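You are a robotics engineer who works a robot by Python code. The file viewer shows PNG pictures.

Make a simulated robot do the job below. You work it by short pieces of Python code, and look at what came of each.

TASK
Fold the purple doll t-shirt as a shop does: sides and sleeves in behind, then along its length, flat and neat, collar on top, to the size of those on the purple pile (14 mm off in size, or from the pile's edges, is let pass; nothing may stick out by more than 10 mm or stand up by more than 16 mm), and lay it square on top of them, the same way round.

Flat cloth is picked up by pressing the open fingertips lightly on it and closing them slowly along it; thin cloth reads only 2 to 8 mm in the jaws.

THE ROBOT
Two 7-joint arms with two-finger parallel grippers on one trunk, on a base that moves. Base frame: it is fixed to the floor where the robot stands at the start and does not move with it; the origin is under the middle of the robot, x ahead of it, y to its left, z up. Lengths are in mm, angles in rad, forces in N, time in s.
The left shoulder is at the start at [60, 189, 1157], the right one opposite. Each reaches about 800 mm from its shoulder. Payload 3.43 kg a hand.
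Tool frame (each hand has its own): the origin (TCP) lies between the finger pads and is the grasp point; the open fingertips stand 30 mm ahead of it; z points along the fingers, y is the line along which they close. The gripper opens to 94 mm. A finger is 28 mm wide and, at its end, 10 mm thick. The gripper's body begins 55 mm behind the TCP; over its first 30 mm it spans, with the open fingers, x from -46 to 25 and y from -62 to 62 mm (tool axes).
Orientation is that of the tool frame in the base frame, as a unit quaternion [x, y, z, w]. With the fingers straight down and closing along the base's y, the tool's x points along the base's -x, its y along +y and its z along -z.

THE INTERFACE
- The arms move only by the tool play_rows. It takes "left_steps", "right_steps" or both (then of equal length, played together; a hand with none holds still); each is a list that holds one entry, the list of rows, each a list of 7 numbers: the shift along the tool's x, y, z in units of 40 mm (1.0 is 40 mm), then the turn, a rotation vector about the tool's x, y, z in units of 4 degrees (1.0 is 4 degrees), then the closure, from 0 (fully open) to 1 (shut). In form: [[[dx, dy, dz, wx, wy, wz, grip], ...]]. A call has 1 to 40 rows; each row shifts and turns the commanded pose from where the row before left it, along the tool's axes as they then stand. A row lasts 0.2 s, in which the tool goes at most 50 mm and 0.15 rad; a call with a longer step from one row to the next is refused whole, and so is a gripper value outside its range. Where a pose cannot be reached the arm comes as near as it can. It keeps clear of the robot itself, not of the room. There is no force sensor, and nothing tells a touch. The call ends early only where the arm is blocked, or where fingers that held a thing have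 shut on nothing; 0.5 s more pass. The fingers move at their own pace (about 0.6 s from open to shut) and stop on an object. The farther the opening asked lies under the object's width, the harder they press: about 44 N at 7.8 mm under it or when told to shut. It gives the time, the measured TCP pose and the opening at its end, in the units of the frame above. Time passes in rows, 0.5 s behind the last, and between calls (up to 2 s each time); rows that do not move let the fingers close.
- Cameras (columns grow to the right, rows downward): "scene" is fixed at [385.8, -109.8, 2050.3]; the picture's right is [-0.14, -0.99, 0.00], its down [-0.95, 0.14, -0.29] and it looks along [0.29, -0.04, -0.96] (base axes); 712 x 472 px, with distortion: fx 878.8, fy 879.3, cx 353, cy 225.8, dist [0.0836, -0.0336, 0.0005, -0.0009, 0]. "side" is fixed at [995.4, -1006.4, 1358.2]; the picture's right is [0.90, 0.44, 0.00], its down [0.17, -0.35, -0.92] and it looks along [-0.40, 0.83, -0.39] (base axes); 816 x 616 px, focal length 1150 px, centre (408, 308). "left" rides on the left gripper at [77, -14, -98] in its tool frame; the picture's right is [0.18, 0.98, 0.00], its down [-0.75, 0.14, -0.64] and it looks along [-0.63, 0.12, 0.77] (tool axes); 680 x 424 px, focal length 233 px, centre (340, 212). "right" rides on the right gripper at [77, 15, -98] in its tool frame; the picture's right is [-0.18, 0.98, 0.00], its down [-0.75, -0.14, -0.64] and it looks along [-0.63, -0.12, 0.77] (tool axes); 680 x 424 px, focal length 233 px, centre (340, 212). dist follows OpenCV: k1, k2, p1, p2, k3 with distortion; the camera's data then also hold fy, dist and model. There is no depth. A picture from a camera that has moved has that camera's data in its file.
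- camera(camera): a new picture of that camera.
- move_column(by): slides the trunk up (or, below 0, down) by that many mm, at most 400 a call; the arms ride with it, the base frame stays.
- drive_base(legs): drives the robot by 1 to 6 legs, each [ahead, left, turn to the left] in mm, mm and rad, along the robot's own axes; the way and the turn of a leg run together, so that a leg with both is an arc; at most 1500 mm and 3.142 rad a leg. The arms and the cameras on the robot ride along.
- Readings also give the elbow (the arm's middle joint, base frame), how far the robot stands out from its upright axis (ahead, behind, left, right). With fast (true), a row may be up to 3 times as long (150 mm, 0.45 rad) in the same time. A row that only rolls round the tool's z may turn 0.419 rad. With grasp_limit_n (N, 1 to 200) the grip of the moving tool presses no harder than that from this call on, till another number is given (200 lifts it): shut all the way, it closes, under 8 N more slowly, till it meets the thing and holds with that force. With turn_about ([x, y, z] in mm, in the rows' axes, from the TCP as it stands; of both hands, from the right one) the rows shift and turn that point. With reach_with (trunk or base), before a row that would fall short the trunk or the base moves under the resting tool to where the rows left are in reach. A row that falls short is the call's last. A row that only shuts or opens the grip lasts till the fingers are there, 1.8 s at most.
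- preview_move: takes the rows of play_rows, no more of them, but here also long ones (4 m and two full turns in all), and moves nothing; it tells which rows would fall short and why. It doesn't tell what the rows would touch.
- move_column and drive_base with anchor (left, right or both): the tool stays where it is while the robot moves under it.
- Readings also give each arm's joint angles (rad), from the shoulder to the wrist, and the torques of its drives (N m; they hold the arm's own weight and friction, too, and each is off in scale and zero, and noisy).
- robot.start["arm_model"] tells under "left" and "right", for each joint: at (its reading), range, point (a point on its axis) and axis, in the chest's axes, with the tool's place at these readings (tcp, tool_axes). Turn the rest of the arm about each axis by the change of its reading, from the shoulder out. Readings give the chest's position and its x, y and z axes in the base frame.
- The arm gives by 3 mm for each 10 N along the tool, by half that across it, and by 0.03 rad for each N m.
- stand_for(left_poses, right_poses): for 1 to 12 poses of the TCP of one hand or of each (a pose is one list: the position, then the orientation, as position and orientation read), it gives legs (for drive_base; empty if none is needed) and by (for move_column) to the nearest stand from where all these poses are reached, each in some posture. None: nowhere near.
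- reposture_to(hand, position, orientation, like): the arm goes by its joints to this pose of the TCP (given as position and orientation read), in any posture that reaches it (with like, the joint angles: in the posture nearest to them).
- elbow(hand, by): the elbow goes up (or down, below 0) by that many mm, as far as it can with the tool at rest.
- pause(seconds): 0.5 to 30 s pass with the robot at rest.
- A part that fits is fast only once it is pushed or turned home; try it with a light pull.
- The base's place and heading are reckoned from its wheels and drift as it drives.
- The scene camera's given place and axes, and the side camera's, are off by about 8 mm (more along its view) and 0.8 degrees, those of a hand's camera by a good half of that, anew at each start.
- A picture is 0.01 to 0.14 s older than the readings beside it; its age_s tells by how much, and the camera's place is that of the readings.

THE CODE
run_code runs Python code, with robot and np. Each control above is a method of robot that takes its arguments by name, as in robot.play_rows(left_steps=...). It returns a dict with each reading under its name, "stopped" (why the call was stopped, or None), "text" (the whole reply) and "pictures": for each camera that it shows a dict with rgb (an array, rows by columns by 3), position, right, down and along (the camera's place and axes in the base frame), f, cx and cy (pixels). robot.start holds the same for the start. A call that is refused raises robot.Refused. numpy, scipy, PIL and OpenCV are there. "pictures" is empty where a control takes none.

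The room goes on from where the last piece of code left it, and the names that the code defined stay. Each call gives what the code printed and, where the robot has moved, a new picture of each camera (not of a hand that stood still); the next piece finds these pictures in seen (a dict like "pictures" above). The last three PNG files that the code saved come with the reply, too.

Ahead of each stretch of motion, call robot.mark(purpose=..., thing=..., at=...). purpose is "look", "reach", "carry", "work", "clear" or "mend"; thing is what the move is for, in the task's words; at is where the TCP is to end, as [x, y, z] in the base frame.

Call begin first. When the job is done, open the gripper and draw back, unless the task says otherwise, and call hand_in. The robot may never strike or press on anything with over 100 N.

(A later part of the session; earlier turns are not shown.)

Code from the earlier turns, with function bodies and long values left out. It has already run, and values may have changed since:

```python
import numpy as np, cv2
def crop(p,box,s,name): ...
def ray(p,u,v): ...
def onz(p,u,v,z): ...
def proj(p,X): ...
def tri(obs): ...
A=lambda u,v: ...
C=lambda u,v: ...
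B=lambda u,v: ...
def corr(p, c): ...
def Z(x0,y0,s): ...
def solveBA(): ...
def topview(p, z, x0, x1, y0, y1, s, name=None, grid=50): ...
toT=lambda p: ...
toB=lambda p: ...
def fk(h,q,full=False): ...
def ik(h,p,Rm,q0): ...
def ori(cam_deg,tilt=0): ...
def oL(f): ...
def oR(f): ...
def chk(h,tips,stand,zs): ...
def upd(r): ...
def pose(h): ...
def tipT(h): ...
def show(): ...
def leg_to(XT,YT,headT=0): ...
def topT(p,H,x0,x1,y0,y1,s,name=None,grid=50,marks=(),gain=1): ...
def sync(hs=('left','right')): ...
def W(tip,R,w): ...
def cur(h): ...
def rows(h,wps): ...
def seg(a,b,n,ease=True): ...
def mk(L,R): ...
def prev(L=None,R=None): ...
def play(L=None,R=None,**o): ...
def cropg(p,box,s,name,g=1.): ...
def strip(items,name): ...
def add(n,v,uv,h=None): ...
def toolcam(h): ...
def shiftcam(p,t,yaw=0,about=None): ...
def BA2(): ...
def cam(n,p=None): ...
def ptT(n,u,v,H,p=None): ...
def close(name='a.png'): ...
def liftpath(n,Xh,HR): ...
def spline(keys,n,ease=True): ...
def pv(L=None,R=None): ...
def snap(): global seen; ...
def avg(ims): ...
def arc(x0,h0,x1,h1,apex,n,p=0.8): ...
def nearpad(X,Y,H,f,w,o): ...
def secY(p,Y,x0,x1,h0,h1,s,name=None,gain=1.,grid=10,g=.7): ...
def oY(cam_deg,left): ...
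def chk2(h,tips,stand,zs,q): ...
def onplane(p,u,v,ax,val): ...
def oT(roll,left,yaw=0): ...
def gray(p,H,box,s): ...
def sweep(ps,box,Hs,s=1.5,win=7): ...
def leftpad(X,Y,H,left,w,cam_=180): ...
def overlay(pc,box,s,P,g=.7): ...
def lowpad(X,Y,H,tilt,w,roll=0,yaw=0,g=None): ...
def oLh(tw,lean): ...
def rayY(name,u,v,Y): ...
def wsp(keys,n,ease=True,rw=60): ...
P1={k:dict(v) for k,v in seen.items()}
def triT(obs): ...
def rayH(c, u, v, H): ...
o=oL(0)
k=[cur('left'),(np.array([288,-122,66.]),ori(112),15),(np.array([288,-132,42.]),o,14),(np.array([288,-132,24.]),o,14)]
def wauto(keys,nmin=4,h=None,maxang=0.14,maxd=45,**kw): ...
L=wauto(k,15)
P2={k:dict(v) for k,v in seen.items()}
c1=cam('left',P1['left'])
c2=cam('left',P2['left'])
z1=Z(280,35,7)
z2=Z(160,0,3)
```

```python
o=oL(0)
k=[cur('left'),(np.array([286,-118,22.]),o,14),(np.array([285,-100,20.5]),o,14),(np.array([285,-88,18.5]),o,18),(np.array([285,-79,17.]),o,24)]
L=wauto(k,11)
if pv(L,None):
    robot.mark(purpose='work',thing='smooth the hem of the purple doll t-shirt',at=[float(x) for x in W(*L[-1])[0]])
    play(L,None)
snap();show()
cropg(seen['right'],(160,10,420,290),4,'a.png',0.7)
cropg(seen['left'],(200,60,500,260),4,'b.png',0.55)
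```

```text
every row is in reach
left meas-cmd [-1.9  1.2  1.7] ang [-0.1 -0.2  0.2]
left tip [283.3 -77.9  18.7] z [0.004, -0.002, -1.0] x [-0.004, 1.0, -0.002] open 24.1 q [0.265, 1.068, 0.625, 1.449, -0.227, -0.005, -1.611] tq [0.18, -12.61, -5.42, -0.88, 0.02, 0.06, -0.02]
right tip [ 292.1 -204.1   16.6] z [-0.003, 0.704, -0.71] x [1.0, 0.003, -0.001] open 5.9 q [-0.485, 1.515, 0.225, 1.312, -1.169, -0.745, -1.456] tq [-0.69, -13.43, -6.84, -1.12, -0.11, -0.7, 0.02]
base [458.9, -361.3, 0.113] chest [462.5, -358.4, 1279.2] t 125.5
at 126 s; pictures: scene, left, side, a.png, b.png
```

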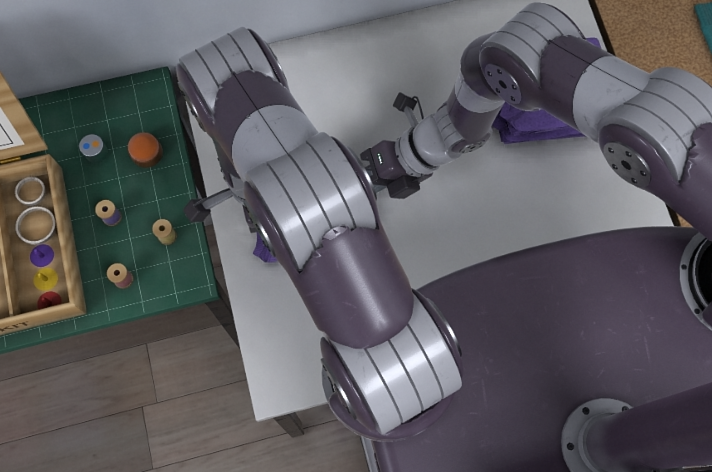

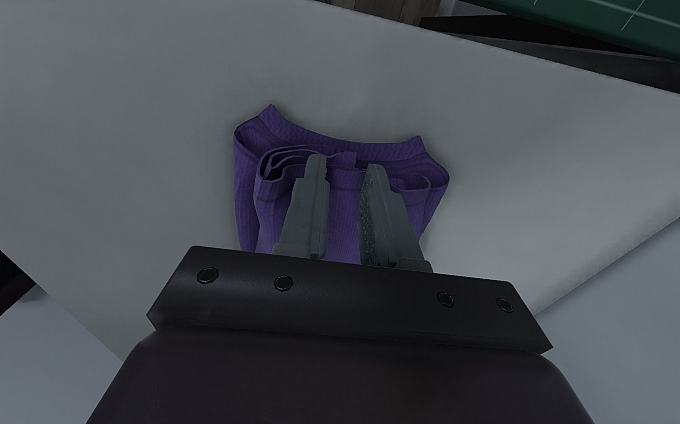

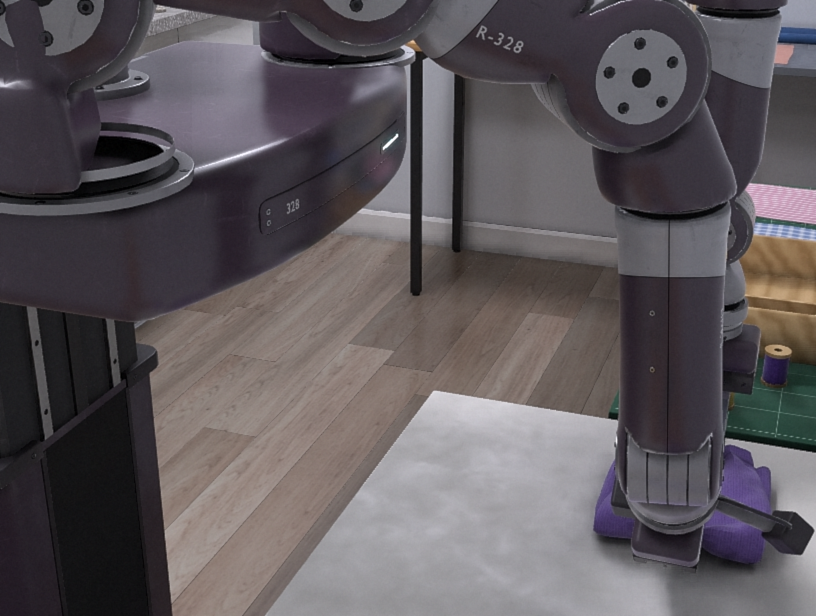

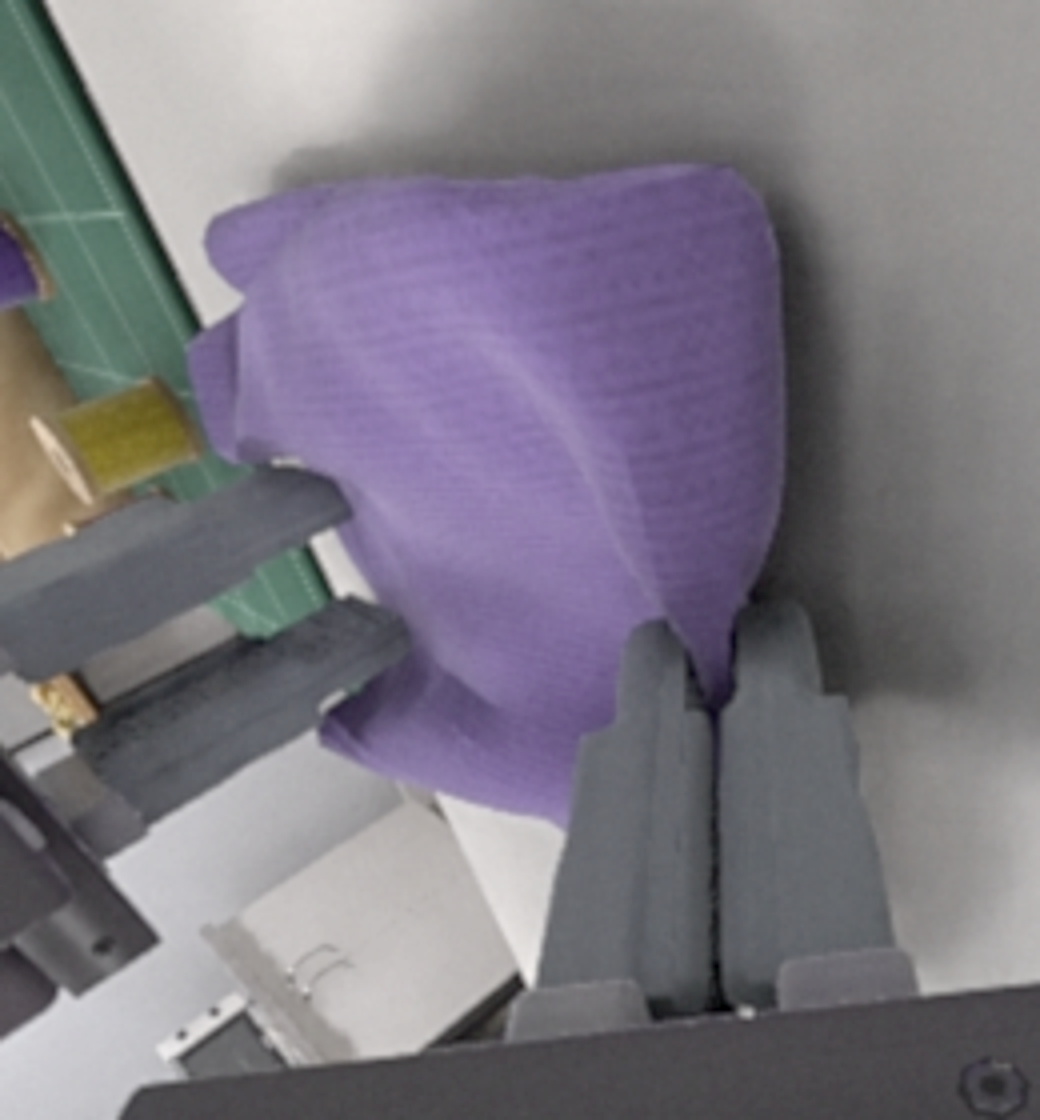

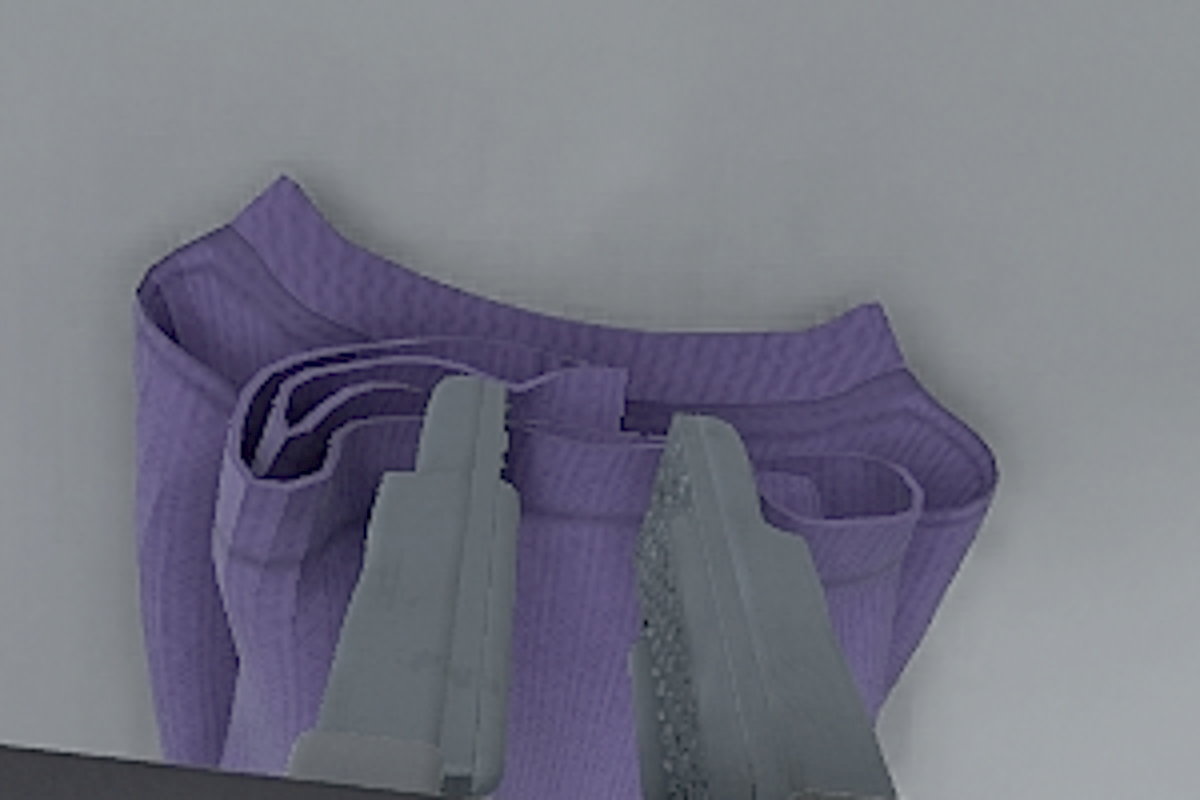

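```python
o=oL(0)
k=[cur('left'),(np.array([285.5,-80,17.5]),o,44),(np.array([286,-81,18.5]),o,66)]
L=wauto(k,7)
if pv(L,None):
    robot.mark(purpose='work',thing='smooth the hem of the purple doll t-shirt',at=[float(x) for x in W(*L[-1])[0]])
    play(L,None)
snap();show()
cropg(seen['right'],(160,10,420,290),4,'a.png',0.7)
cropg(seen['left'],(200,60,500,260),4,'b.png',0.55)
```

```text
every row is in reach
left meas-cmd [-1.   1.1  2.7] ang [-0.2  0.   0.2]
left tip [285.  -80.   21.2] z [-0.0, -0.003, -1.0] x [-0.004, 1.0, -0.003] open 66.1 q [0.258, 1.082, 0.579, 1.484, -0.227, -0.005, -1.602] tq [-0.33, -12.23, -5.49, -0.28, 0.03, -0.07, 0.02]
right tip [ 292.5 -204.3   16.1] z [-0.003, 0.705, -0.709] x [1.0, 0.003, -0.001] open 5.9 q [-0.483, 1.517, 0.223, 1.309, -1.175, -0.745, -1.452] tq [-0.58, -13.94, -6.53, -1.16, 0.13, -0.6, -0.03]
base [458.9, -361.3, 0.113] chest [462.5, -358.4, 1279.2] t 127.9
at 128 s; pictures: scene, left, side, a.png, b.png
```

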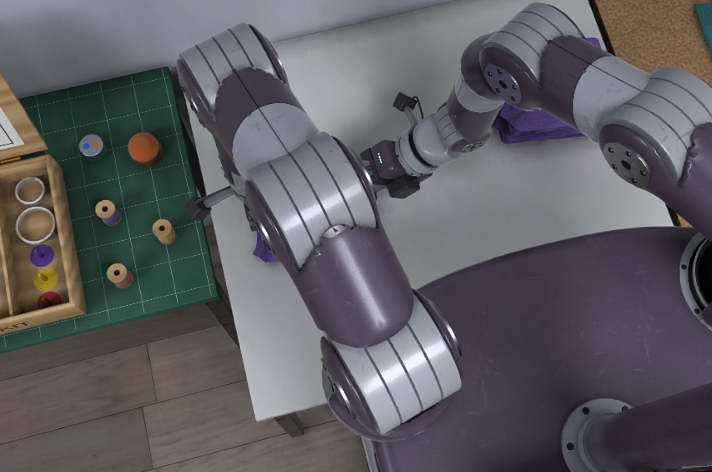

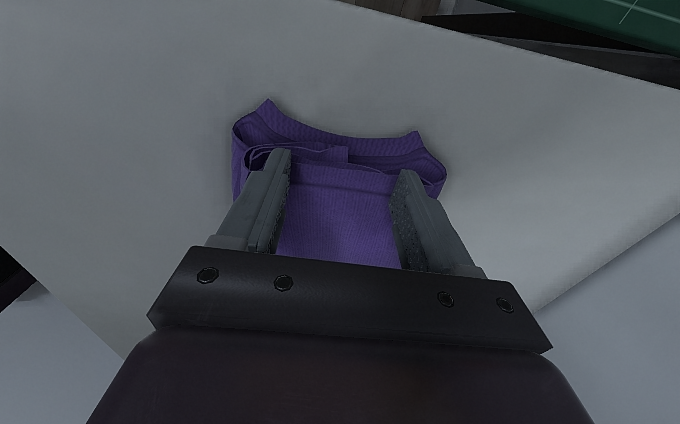

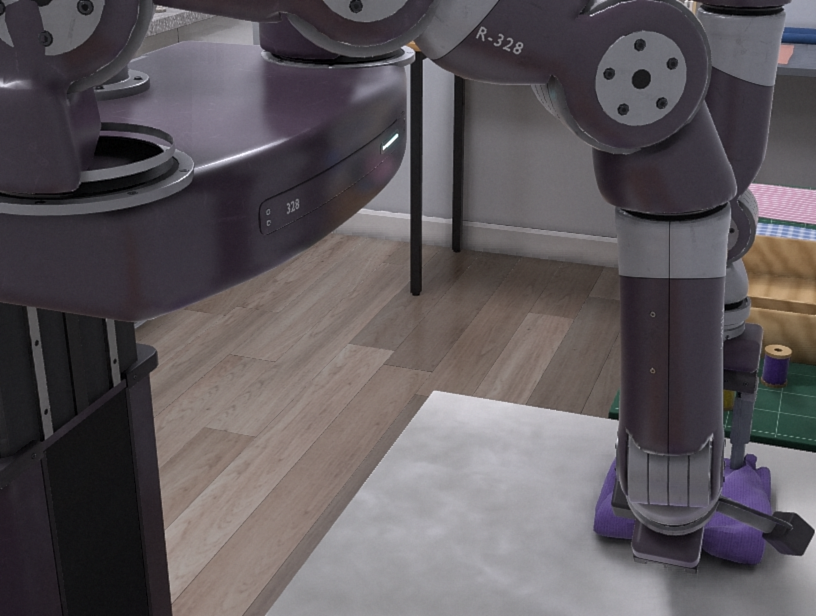

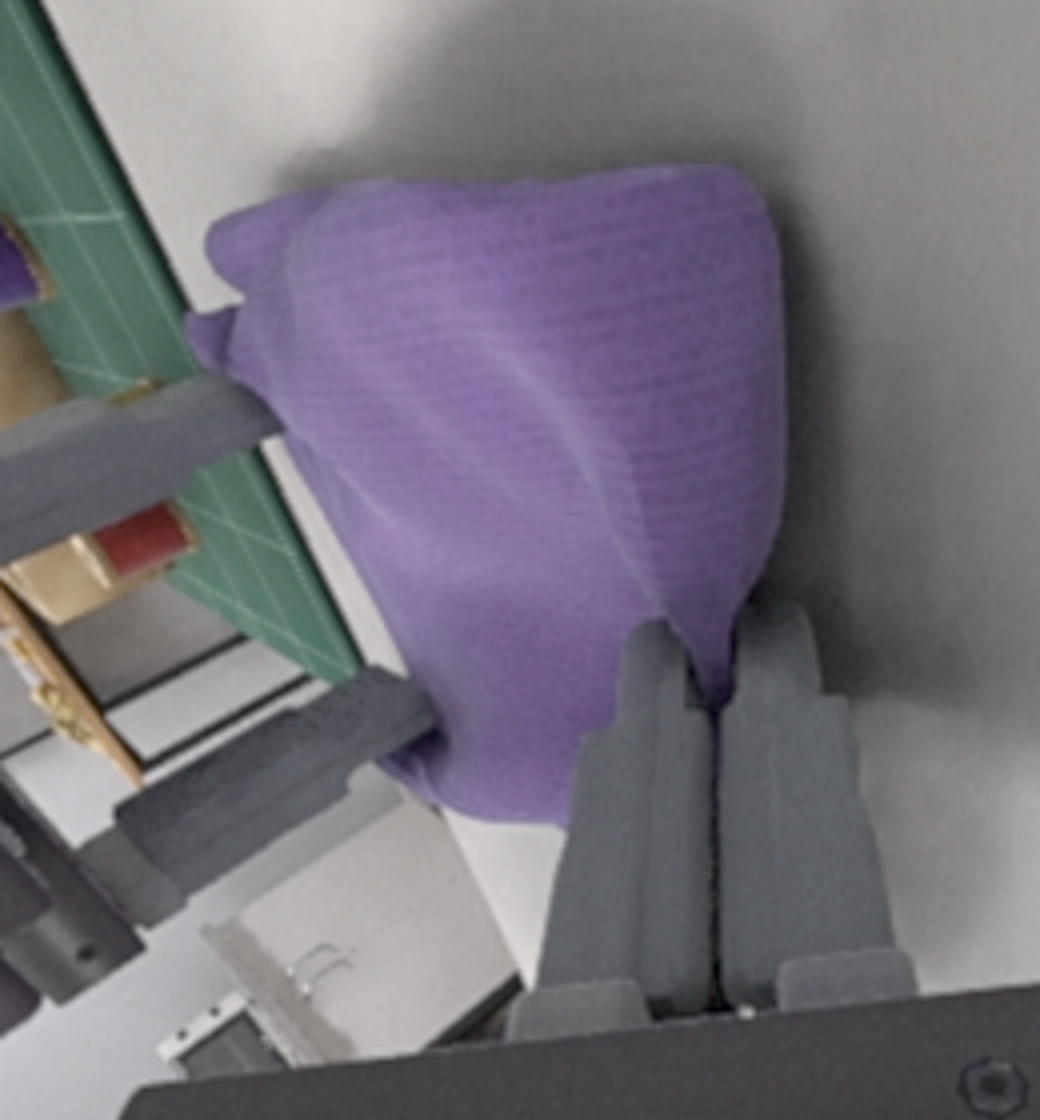

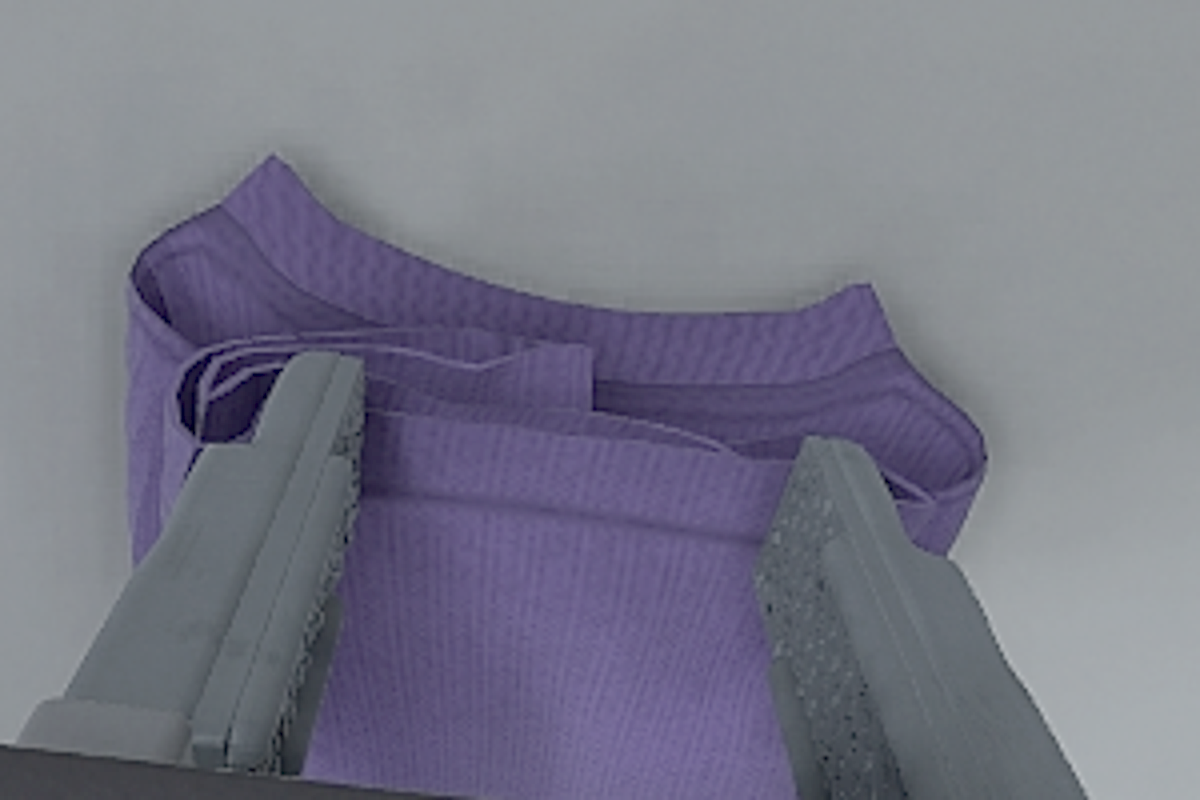

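```python
o=oL(0)
k=[cur('left'),(np.array([285.5,-81,19.]),o,80),(np.array([285,-82,19.]),o,94)]
L=wauto(k,5)+[(np.array([285,-82,17.5]),o,94),(np.array([285,-82,16.5]),o,94)]
if pv(L,None):
    robot.mark(purpose='work',thing='smooth the hem of the purple doll t-shirt',at=[float(x) for x in W(*L[-1])[0]])
    play(L,None)
snap();show()
cropg(seen['right'],(160,10,420,290),4,'a.png',0.7)
cropg(seen['left'],(200,60,500,260),4,'b.png',0.55)
```

```text
every row is in reach
left meas-cmd [-1.6  1.1  2.7] ang [-0.1  0.1  0. ]
left tip [283.4 -80.9  19.2] z [-0.001, -0.001, -1.0] x [-0.001, 1.0, -0.001] open 93.8 q [0.257, 1.077, 0.604, 1.464, -0.225, -0.003, -1.602] tq [0.52, -12.28, -5.29, -0.3, 0.01, -0.05, -0.02]
right tip [ 292.6 -204.2   16. ] z [-0.003, 0.704, -0.71] x [1.0, 0.003, -0.001] open 5.9 q [-0.483, 1.518, 0.223, 1.309, -1.175, -0.745, -1.452] tq [-0.63, -13.96, -6.82, -1.18, 0.02, -0.63, -0.02]
base [458.9, -361.3, 0.113] chest [462.5, -358.4, 1279.2] t 134.9
at 135 s; pictures: scene, left, side, a.png, b.png
```

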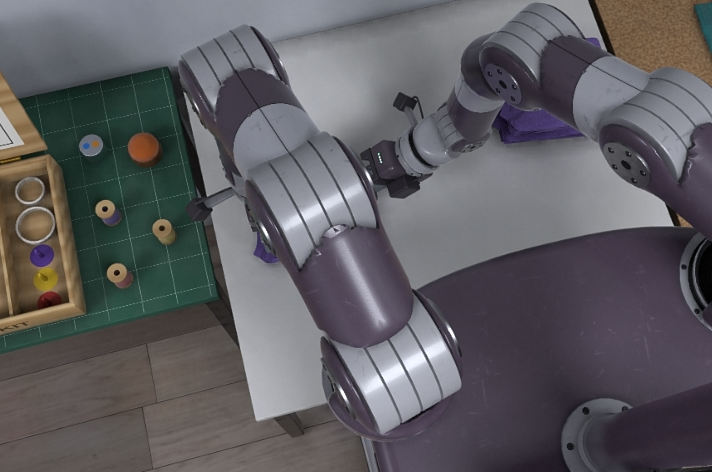

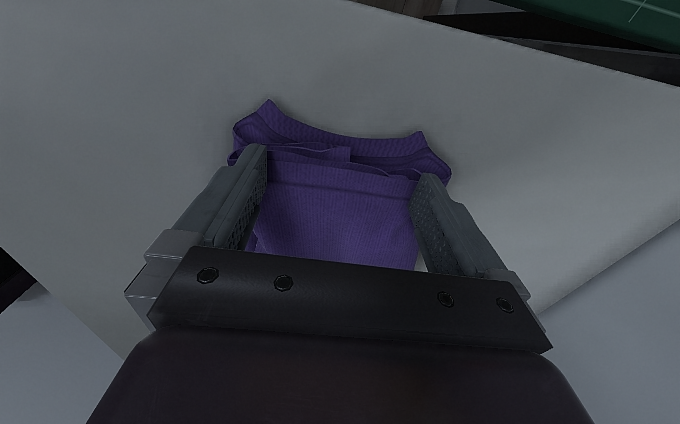

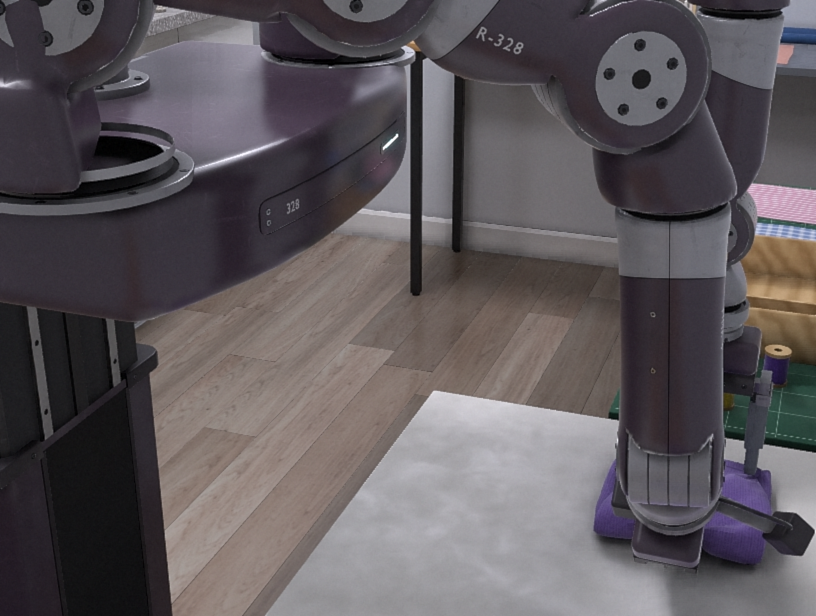

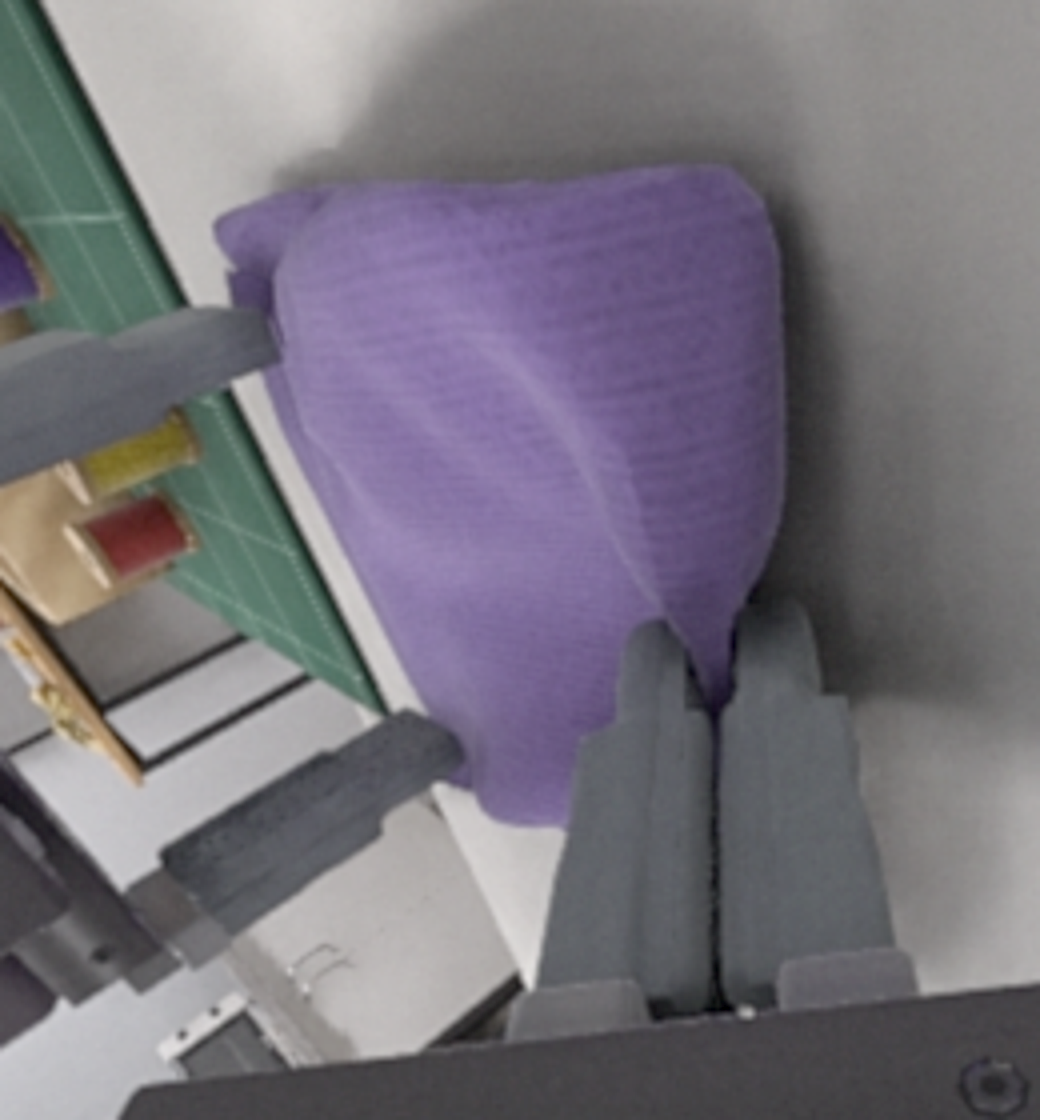

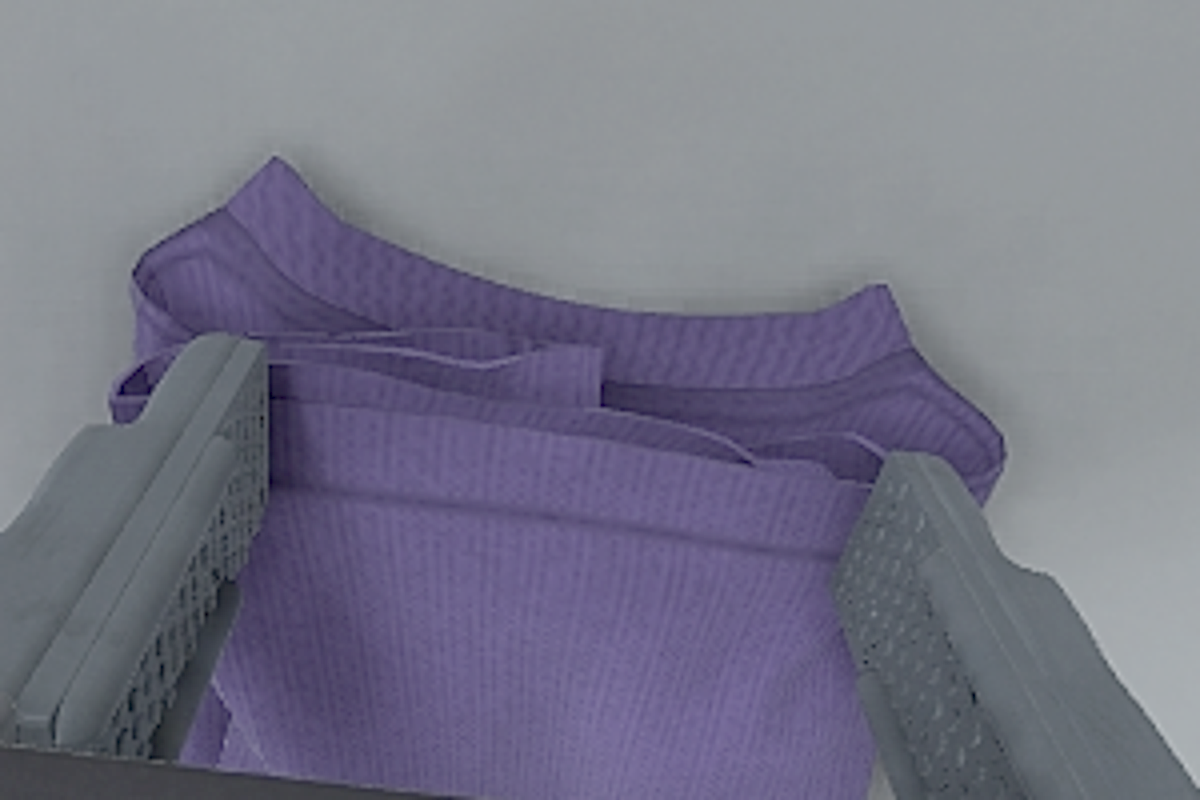

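```python
o=oL(0)
k=[cur('left'),(np.array([285,-84,40.]),o,94),(np.array([286,-105,58.]),o,94),(np.array([287,-135,58.]),o,94)]
L=wauto(k,7)
if pv(L,None):
    robot.mark(purpose='reach',thing='sides of the purple doll t-shirt',at=[float(x) for x in W(*L[-1])[0]])
    play(L,None)
snap();show()
P3={k:dict(v) for k,v in seen.items()}
cropg(seen['right'],(160,10,420,290),4,'a.png',0.7)
cropg(seen['left'],(200,0,500,260),4,'b.png',0.55)
cropg(seen['side'],(570,400,816,590),5,'c.png',0.7)
```

```text
every row is in reach
left meas-cmd [-1.1  0.8  2.7] ang [0.  0.2 0. ]
left tip [ 285.8 -134.2   60.7] z [-0.003, 0.0, -1.0] x [-0.001, 1.0, 0.0] open 93.8 q [0.093, 0.911, 0.648, 1.58, -0.159, 0.003, -1.506] tq [-0.27, -11.24, -6.1, -0.53, -0.01, -0.06, 0.0]
right tip [ 292.5 -204.4   16.1] z [-0.005, 0.705, -0.709] x [1.0, 0.004, -0.003] open 5.9 q [-0.483, 1.518, 0.223, 1.309, -1.175, -0.745, -1.452] tq [-0.7, -13.57, -6.75, -1.27, -0.05, -0.62, 0.04]
base [458.9, -361.3, 0.113] chest [462.5, -358.8, 1279.2] t 136.7
at 137 s; pictures: scene, left, side, a.png, b.png, c.png
```

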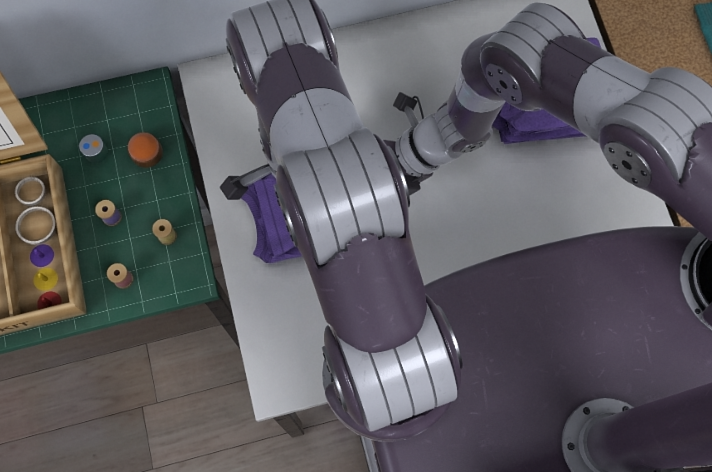

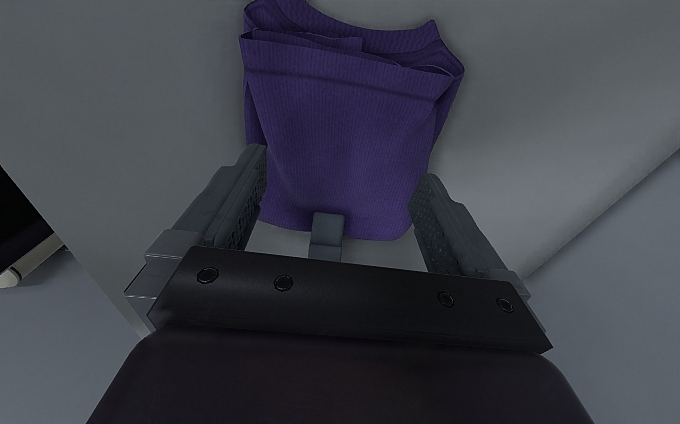

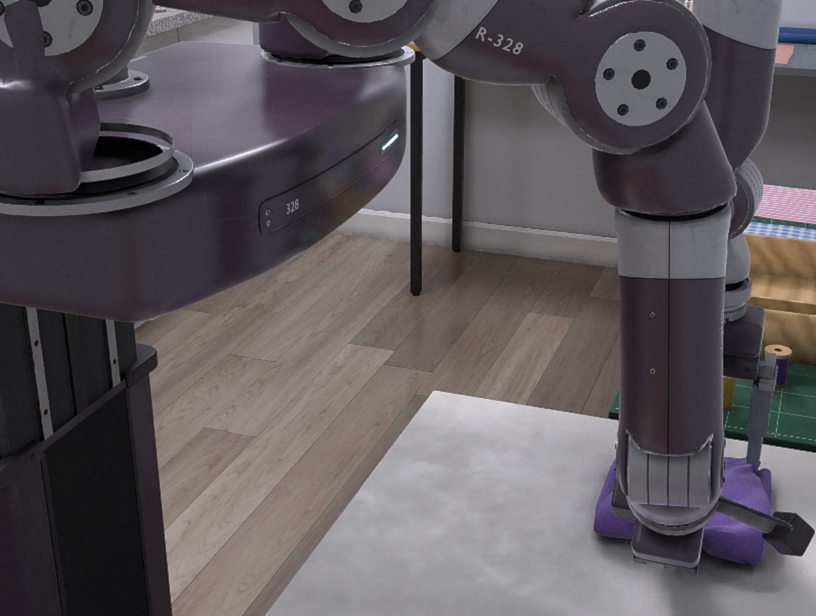

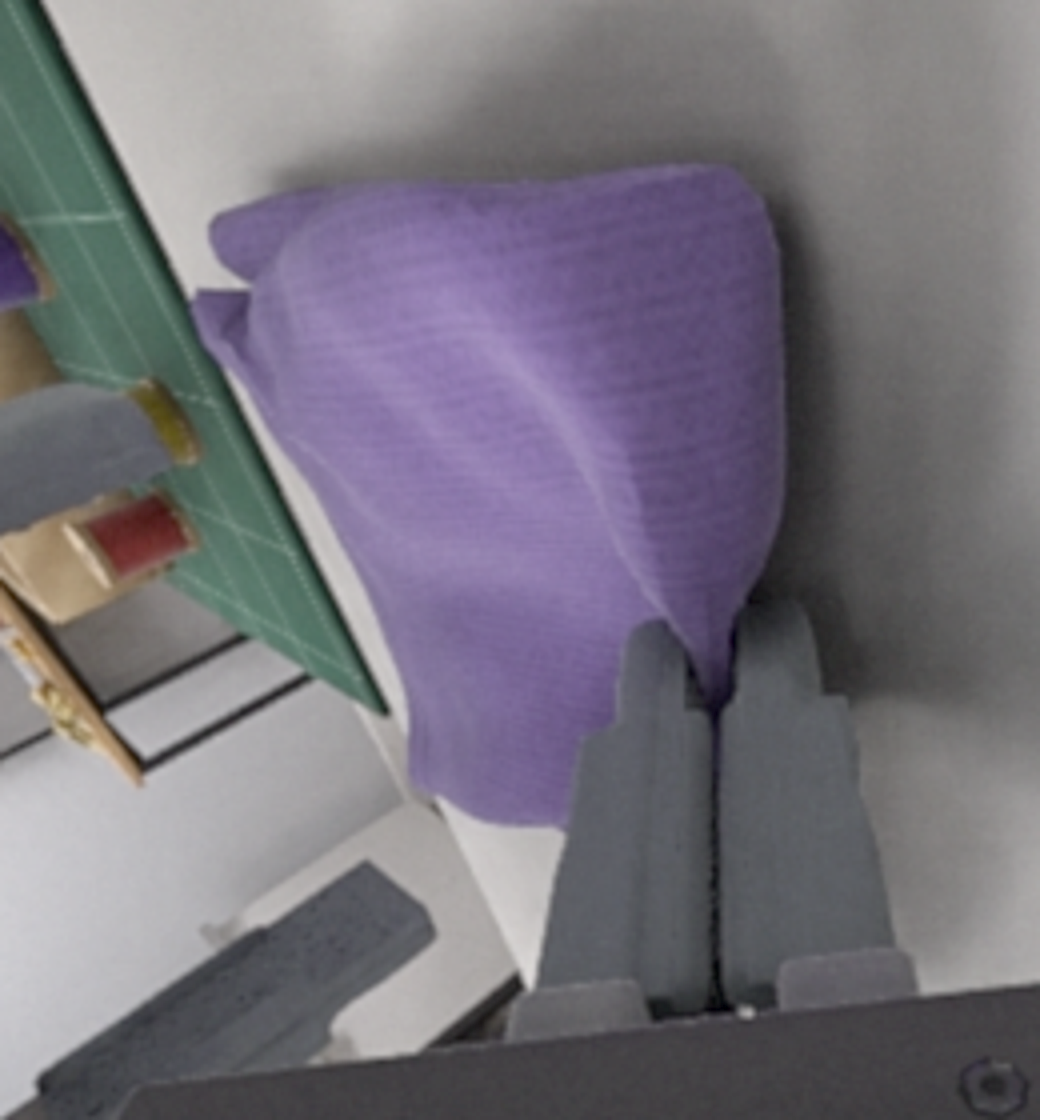

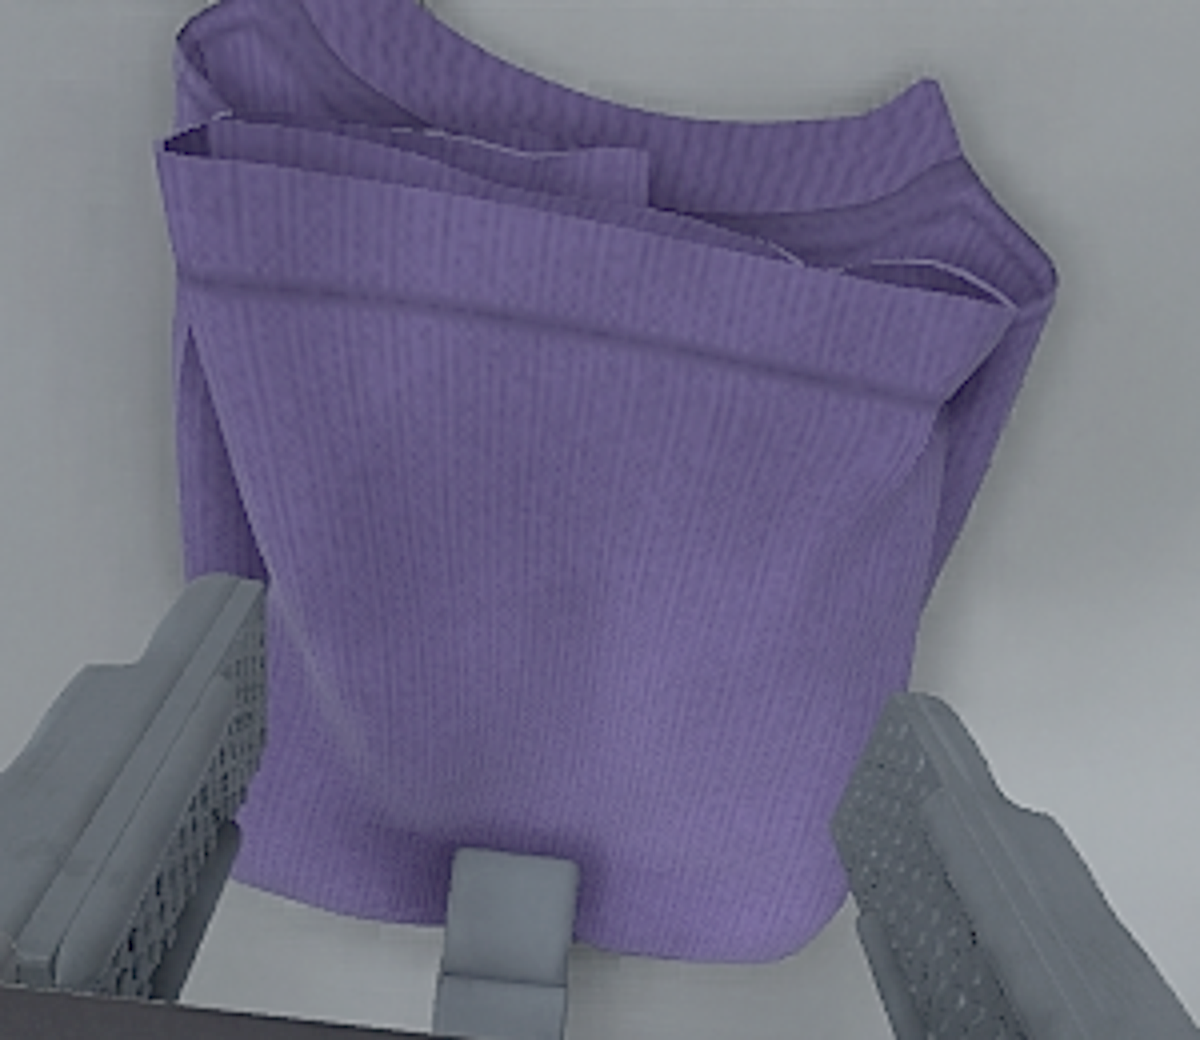

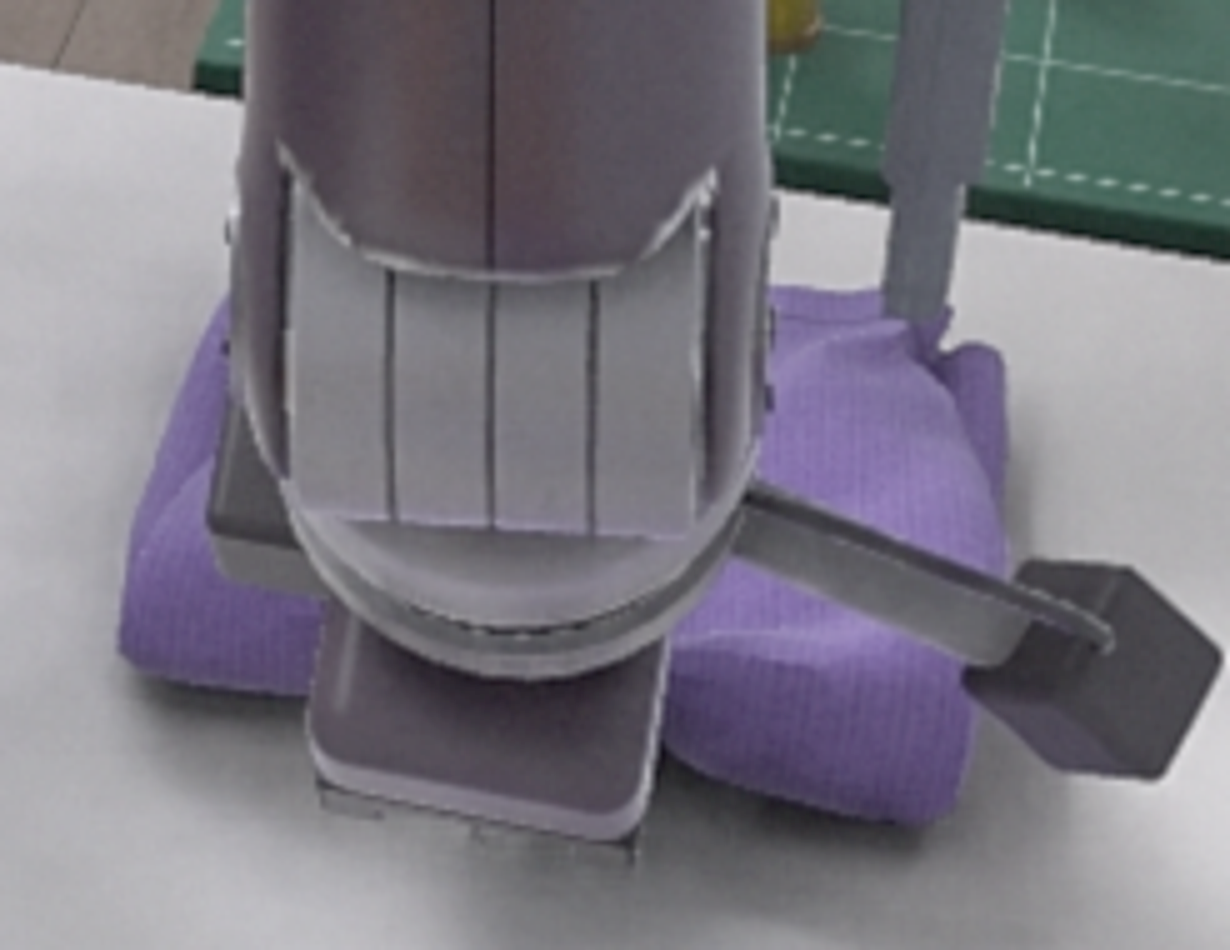

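```python
cl=cam('left');cr=cam('right');cs=cam('side')
zl=Z(200,0,4); zr=Z(160,10,4); zs=Z(570,400,5)
print('far hem corner',triT([(cl,*zl(1018,310)),(cr,*zr(196,290)),(cs,*zs(950,308))]))
print('near hem corner',triT([(cl,*zl(158,148)),(cr,*zr(412,780))]))
print('far shoulder',triT([(cl,*zl(1057,280)),(cr,*zr(212,230)),(cs,*zs(995,348))]))
def rayAx(c,u,v,ax,val):
    a=rayH(c,u,v,0);b=rayH(c,u,v,50);s=(val-a[ax])/(b[ax]-a[ax]);return np.round(a+s*(b-a),1)
print('right cam near silhouette')
for p in [(440,798),(480,820),(520,826),(565,826)]: print(p,[rayAx(cr,*zr(*p),0,X).tolist() for X in (235,250)])
print('left cam near edge')
for p in [(192,330),(230,470),(268,580)]: print(p,[np.round(rayH(cl,*zl(*p),H),1).tolist() for H in (25,35)])
print('left cam fold silhouette')
for p in [(235,880),(330,912),(440,925),(600,950),(700,962),(780,958),(840,905)]: print(p,[rayAx(cl,*zl(*p),1,Y).tolist() for Y in (-200,-210)])
print('side cam')
for p in [(790,355),(850,330),(905,325),(940,385),(985,465),(1003,560),(720,635),(840,628),(930,822),(965,790),(125,650),(135,560),(210,465)]:
    print(p,[np.round(rayH(cs,*zs(*p),H)[:2],0).tolist() for H in (15,25,35,45)])
print('left far edge')
for p in [(940,410),(940,520),(915,630),(905,690)]: print(p,[np.round(rayH(cl,*zl(*p),H)[:2],0).tolist() for H in (15,25,35,45)])
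```

```text
far hem corner (array([347.7, -73. ,  23. ]), [2.7, 3.2, 0.6])
near hem corner (array([222.1, -74.8,  31.1]), [3.0, 3.0])
far shoulder (array([356.4, -68.7,  13.3]), [2.8, 3.1, 0.3])
right cam near silhouette
(440, 798) [[235.0, -103.9, 34.8], [250.0, -125.9, 41.8]]
(480, 820) [[235.0, -121.3, 33.7], [250.0, -141.4, 40.8]]
(520, 826) [[235.0, -132.4, 29.1], [250.0, -151.2, 36.7]]
(565, 826) [[235.0, -142.3, 22.7], [250.0, -160.1, 31.0]]
left cam near edge
(192, 330) [[220.5, -99.0, 25.0], [223.5, -96.5, 35.0]]
(230, 470) [[225.4, -119.3, 25.0], [228.1, -115.6, 35.0]]
(268, 580) [[231.4, -137.9, 25.0], [233.7, -133.0, 35.0]]
left cam fold silhouette
(235, 880) [[227.0, -200.0, 39.1], [224.0, -210.0, 28.8]]
(330, 912) [[247.8, -200.0, 44.9], [246.3, -210.0, 35.0]]
(440, 925) [[270.8, -200.0, 44.6], [270.9, -210.0, 34.6]]
(600, 950) [[305.5, -200.0, 45.9], [308.0, -210.0, 36.0]]
(700, 962) [[327.9, -200.0, 45.6], [332.0, -210.0, 35.7]]
(780, 958) [[347.1, -200.0, 41.2], [352.5, -210.0, 31.0]]
(840, 905) [[366.5, -200.0, 20.1], [373.3, -210.0, 8.4]]
side cam
(790, 355) [[320.0, -87.0], [321.0, -105.0], [322.0, -122.0], [322.0, -139.0]]
(850, 330) [[330.0, -74.0], [331.0, -92.0], [331.0, -109.0], [332.0, -127.0]]
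(905, 325) [[340.0, -69.0], [340.0, -87.0], [340.0, -104.0], [341.0, -122.0]]
(940, 385) [[348.0, -89.0], [348.0, -106.0], [348.0, -124.0], [348.0, -141.0]]
(985, 465) [[357.0, -115.0], [357.0, -132.0], [357.0, -148.0], [357.0, -165.0]]
(1003, 560) [[362.0, -146.0], [362.0, -162.0], [362.0, -178.0], [362.0, -195.0]]
(720, 635) [[318.0, -186.0], [319.0, -202.0], [320.0, -217.0], [320.0, -233.0]]
(840, 628) [[337.0, -177.0], [338.0, -193.0], [338.0, -208.0], [338.0, -224.0]]
(930, 822) [[356.0, -230.0], [356.0, -245.0], [356.0, -259.0], [356.0, -274.0]]
(965, 790) [[361.0, -219.0], [361.0, -234.0], [361.0, -249.0], [361.0, -264.0]]
(125, 650) [[222.0, -224.0], [225.0, -239.0], [227.0, -254.0], [230.0, -269.0]]
(135, 560) [[219.0, -196.0], [221.0, -212.0], [224.0, -227.0], [226.0, -242.0]]
(210, 465) [[225.0, -161.0], [228.0, -177.0], [230.0, -193.0], [232.0, -209.0]]
left far edge
(940, 410) [[343.0, -91.0], [338.0, -89.0], [334.0, -87.0], [330.0, -85.0]]
(940, 520) [[351.0, -108.0], [346.0, -105.0], [342.0, -102.0], [337.0, -100.0]]
(915, 630) [[356.0, -130.0], [351.0, -126.0], [346.0, -122.0], [341.0, -117.0]]
(905, 690) [[360.0, -143.0], [354.0, -138.0], [349.0, -133.0], [344.0, -128.0]]
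at 137 s; pictures: none, as the robot has not moved
```

```python
o=oL(0)
def A(*a): return np.array(a,float)
def spread(X,Y,Hp,He,w0,o,n=5):
    r=[(A(X,Y,Hp+0.3),o,w0)]
    for i in range(1,n+1): r.append((A(X,Y,Hp),o,w0+(94-w0)*i/n))
    r+=[(A(X,Y,(Hp+He)/2),o,94),(A(X,Y,He),o,94)]
    return r
L=wsp([cur('left'),(A(289,-123,46),o,54),(A(289,-120,24),o,46)],6)
L+=spread(289,-120,21,18,46,o)
L+=[(A(289,-120,26),o,94),(A(289.5,-125,40),o,94),(A(290,-137,46),o,78),(A(290.5,-149,44),o,58),(A(291,-154,35),o,48),(A(291,-155,25),o,46)]
L+=spread(291,-155,19,15,46,o)
L+=[(A(291,-155,24),o,94),(A(291,-158,38),o,94),(A(291,-165,48),o,94)]
c=cur('right'); n=len(L)
Rr=seg(c,(c[0],oT(0,58),0),12); print(np.round(c[1].as_matrix(),2),np.round(oT(0,45).as_matrix(),2))
Rr+= [Rr[-1]]*(n-len(Rr))
print(n)
assert (c[1].inv()*oT(0,45)).magnitude()<0.01
if pv(L,Rr):
    robot.mark(purpose='work',thing='smooth the sides of the purple doll t-shirt',at=[float(x) for x in W(*L[-1])[0]])
    play(L,Rr)
snap();show()
cropg(seen['right'],(160,10,420,290),4,'a.png',0.7)
cropg(seen['left'],(200,0,500,260),4,'b.png',0.55)
cropg(seen['side'],(570,400,816,590),5,'c.png',0.7)
```

```text
[[ 1.   0.   0. ]
 [ 0.  -0.7  0.7]
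 [ 0.  -0.7 -0.7]] [[ 1.   0.   0. ]
 [ 0.  -0.7  0.7]
 [ 0.  -0.7 -0.7]]
31
every row is in reach
left meas-cmd [-1.6  0.6  2.8] ang [-0.1 -0.1  0.2]
right meas-cmd [-1.5  0.4  1.7] ang [-0.2 -0.1  0.2]
left tip [ 289.4 -164.5   50.8] z [0.001, -0.001, -1.0] x [-0.004, 1.0, -0.001] open 94.1 q [0.0, 0.84, 0.822, 1.428, 0.01, 0.049, -1.58] tq [0.23, -11.5, -6.07, -0.99, 0.02, 0.01, -0.06]
right tip [ 292.4 -204.9   15.8] z [-0.003, 0.847, -0.532] x [1.0, 0.004, 0.001] open 5.9 q [-0.401, 1.604, 0.288, 1.173, -1.215, -0.981, -1.491] tq [-0.63, -14.01, -6.51, -1.27, -0.04, -1.06, 0.04]
base [458.9, -361.3, 0.113] chest [462.5, -359.2, 1274.5] t 143.8
at 144 s; pictures: scene, right, left, side, a.png, b.png, c.png
```

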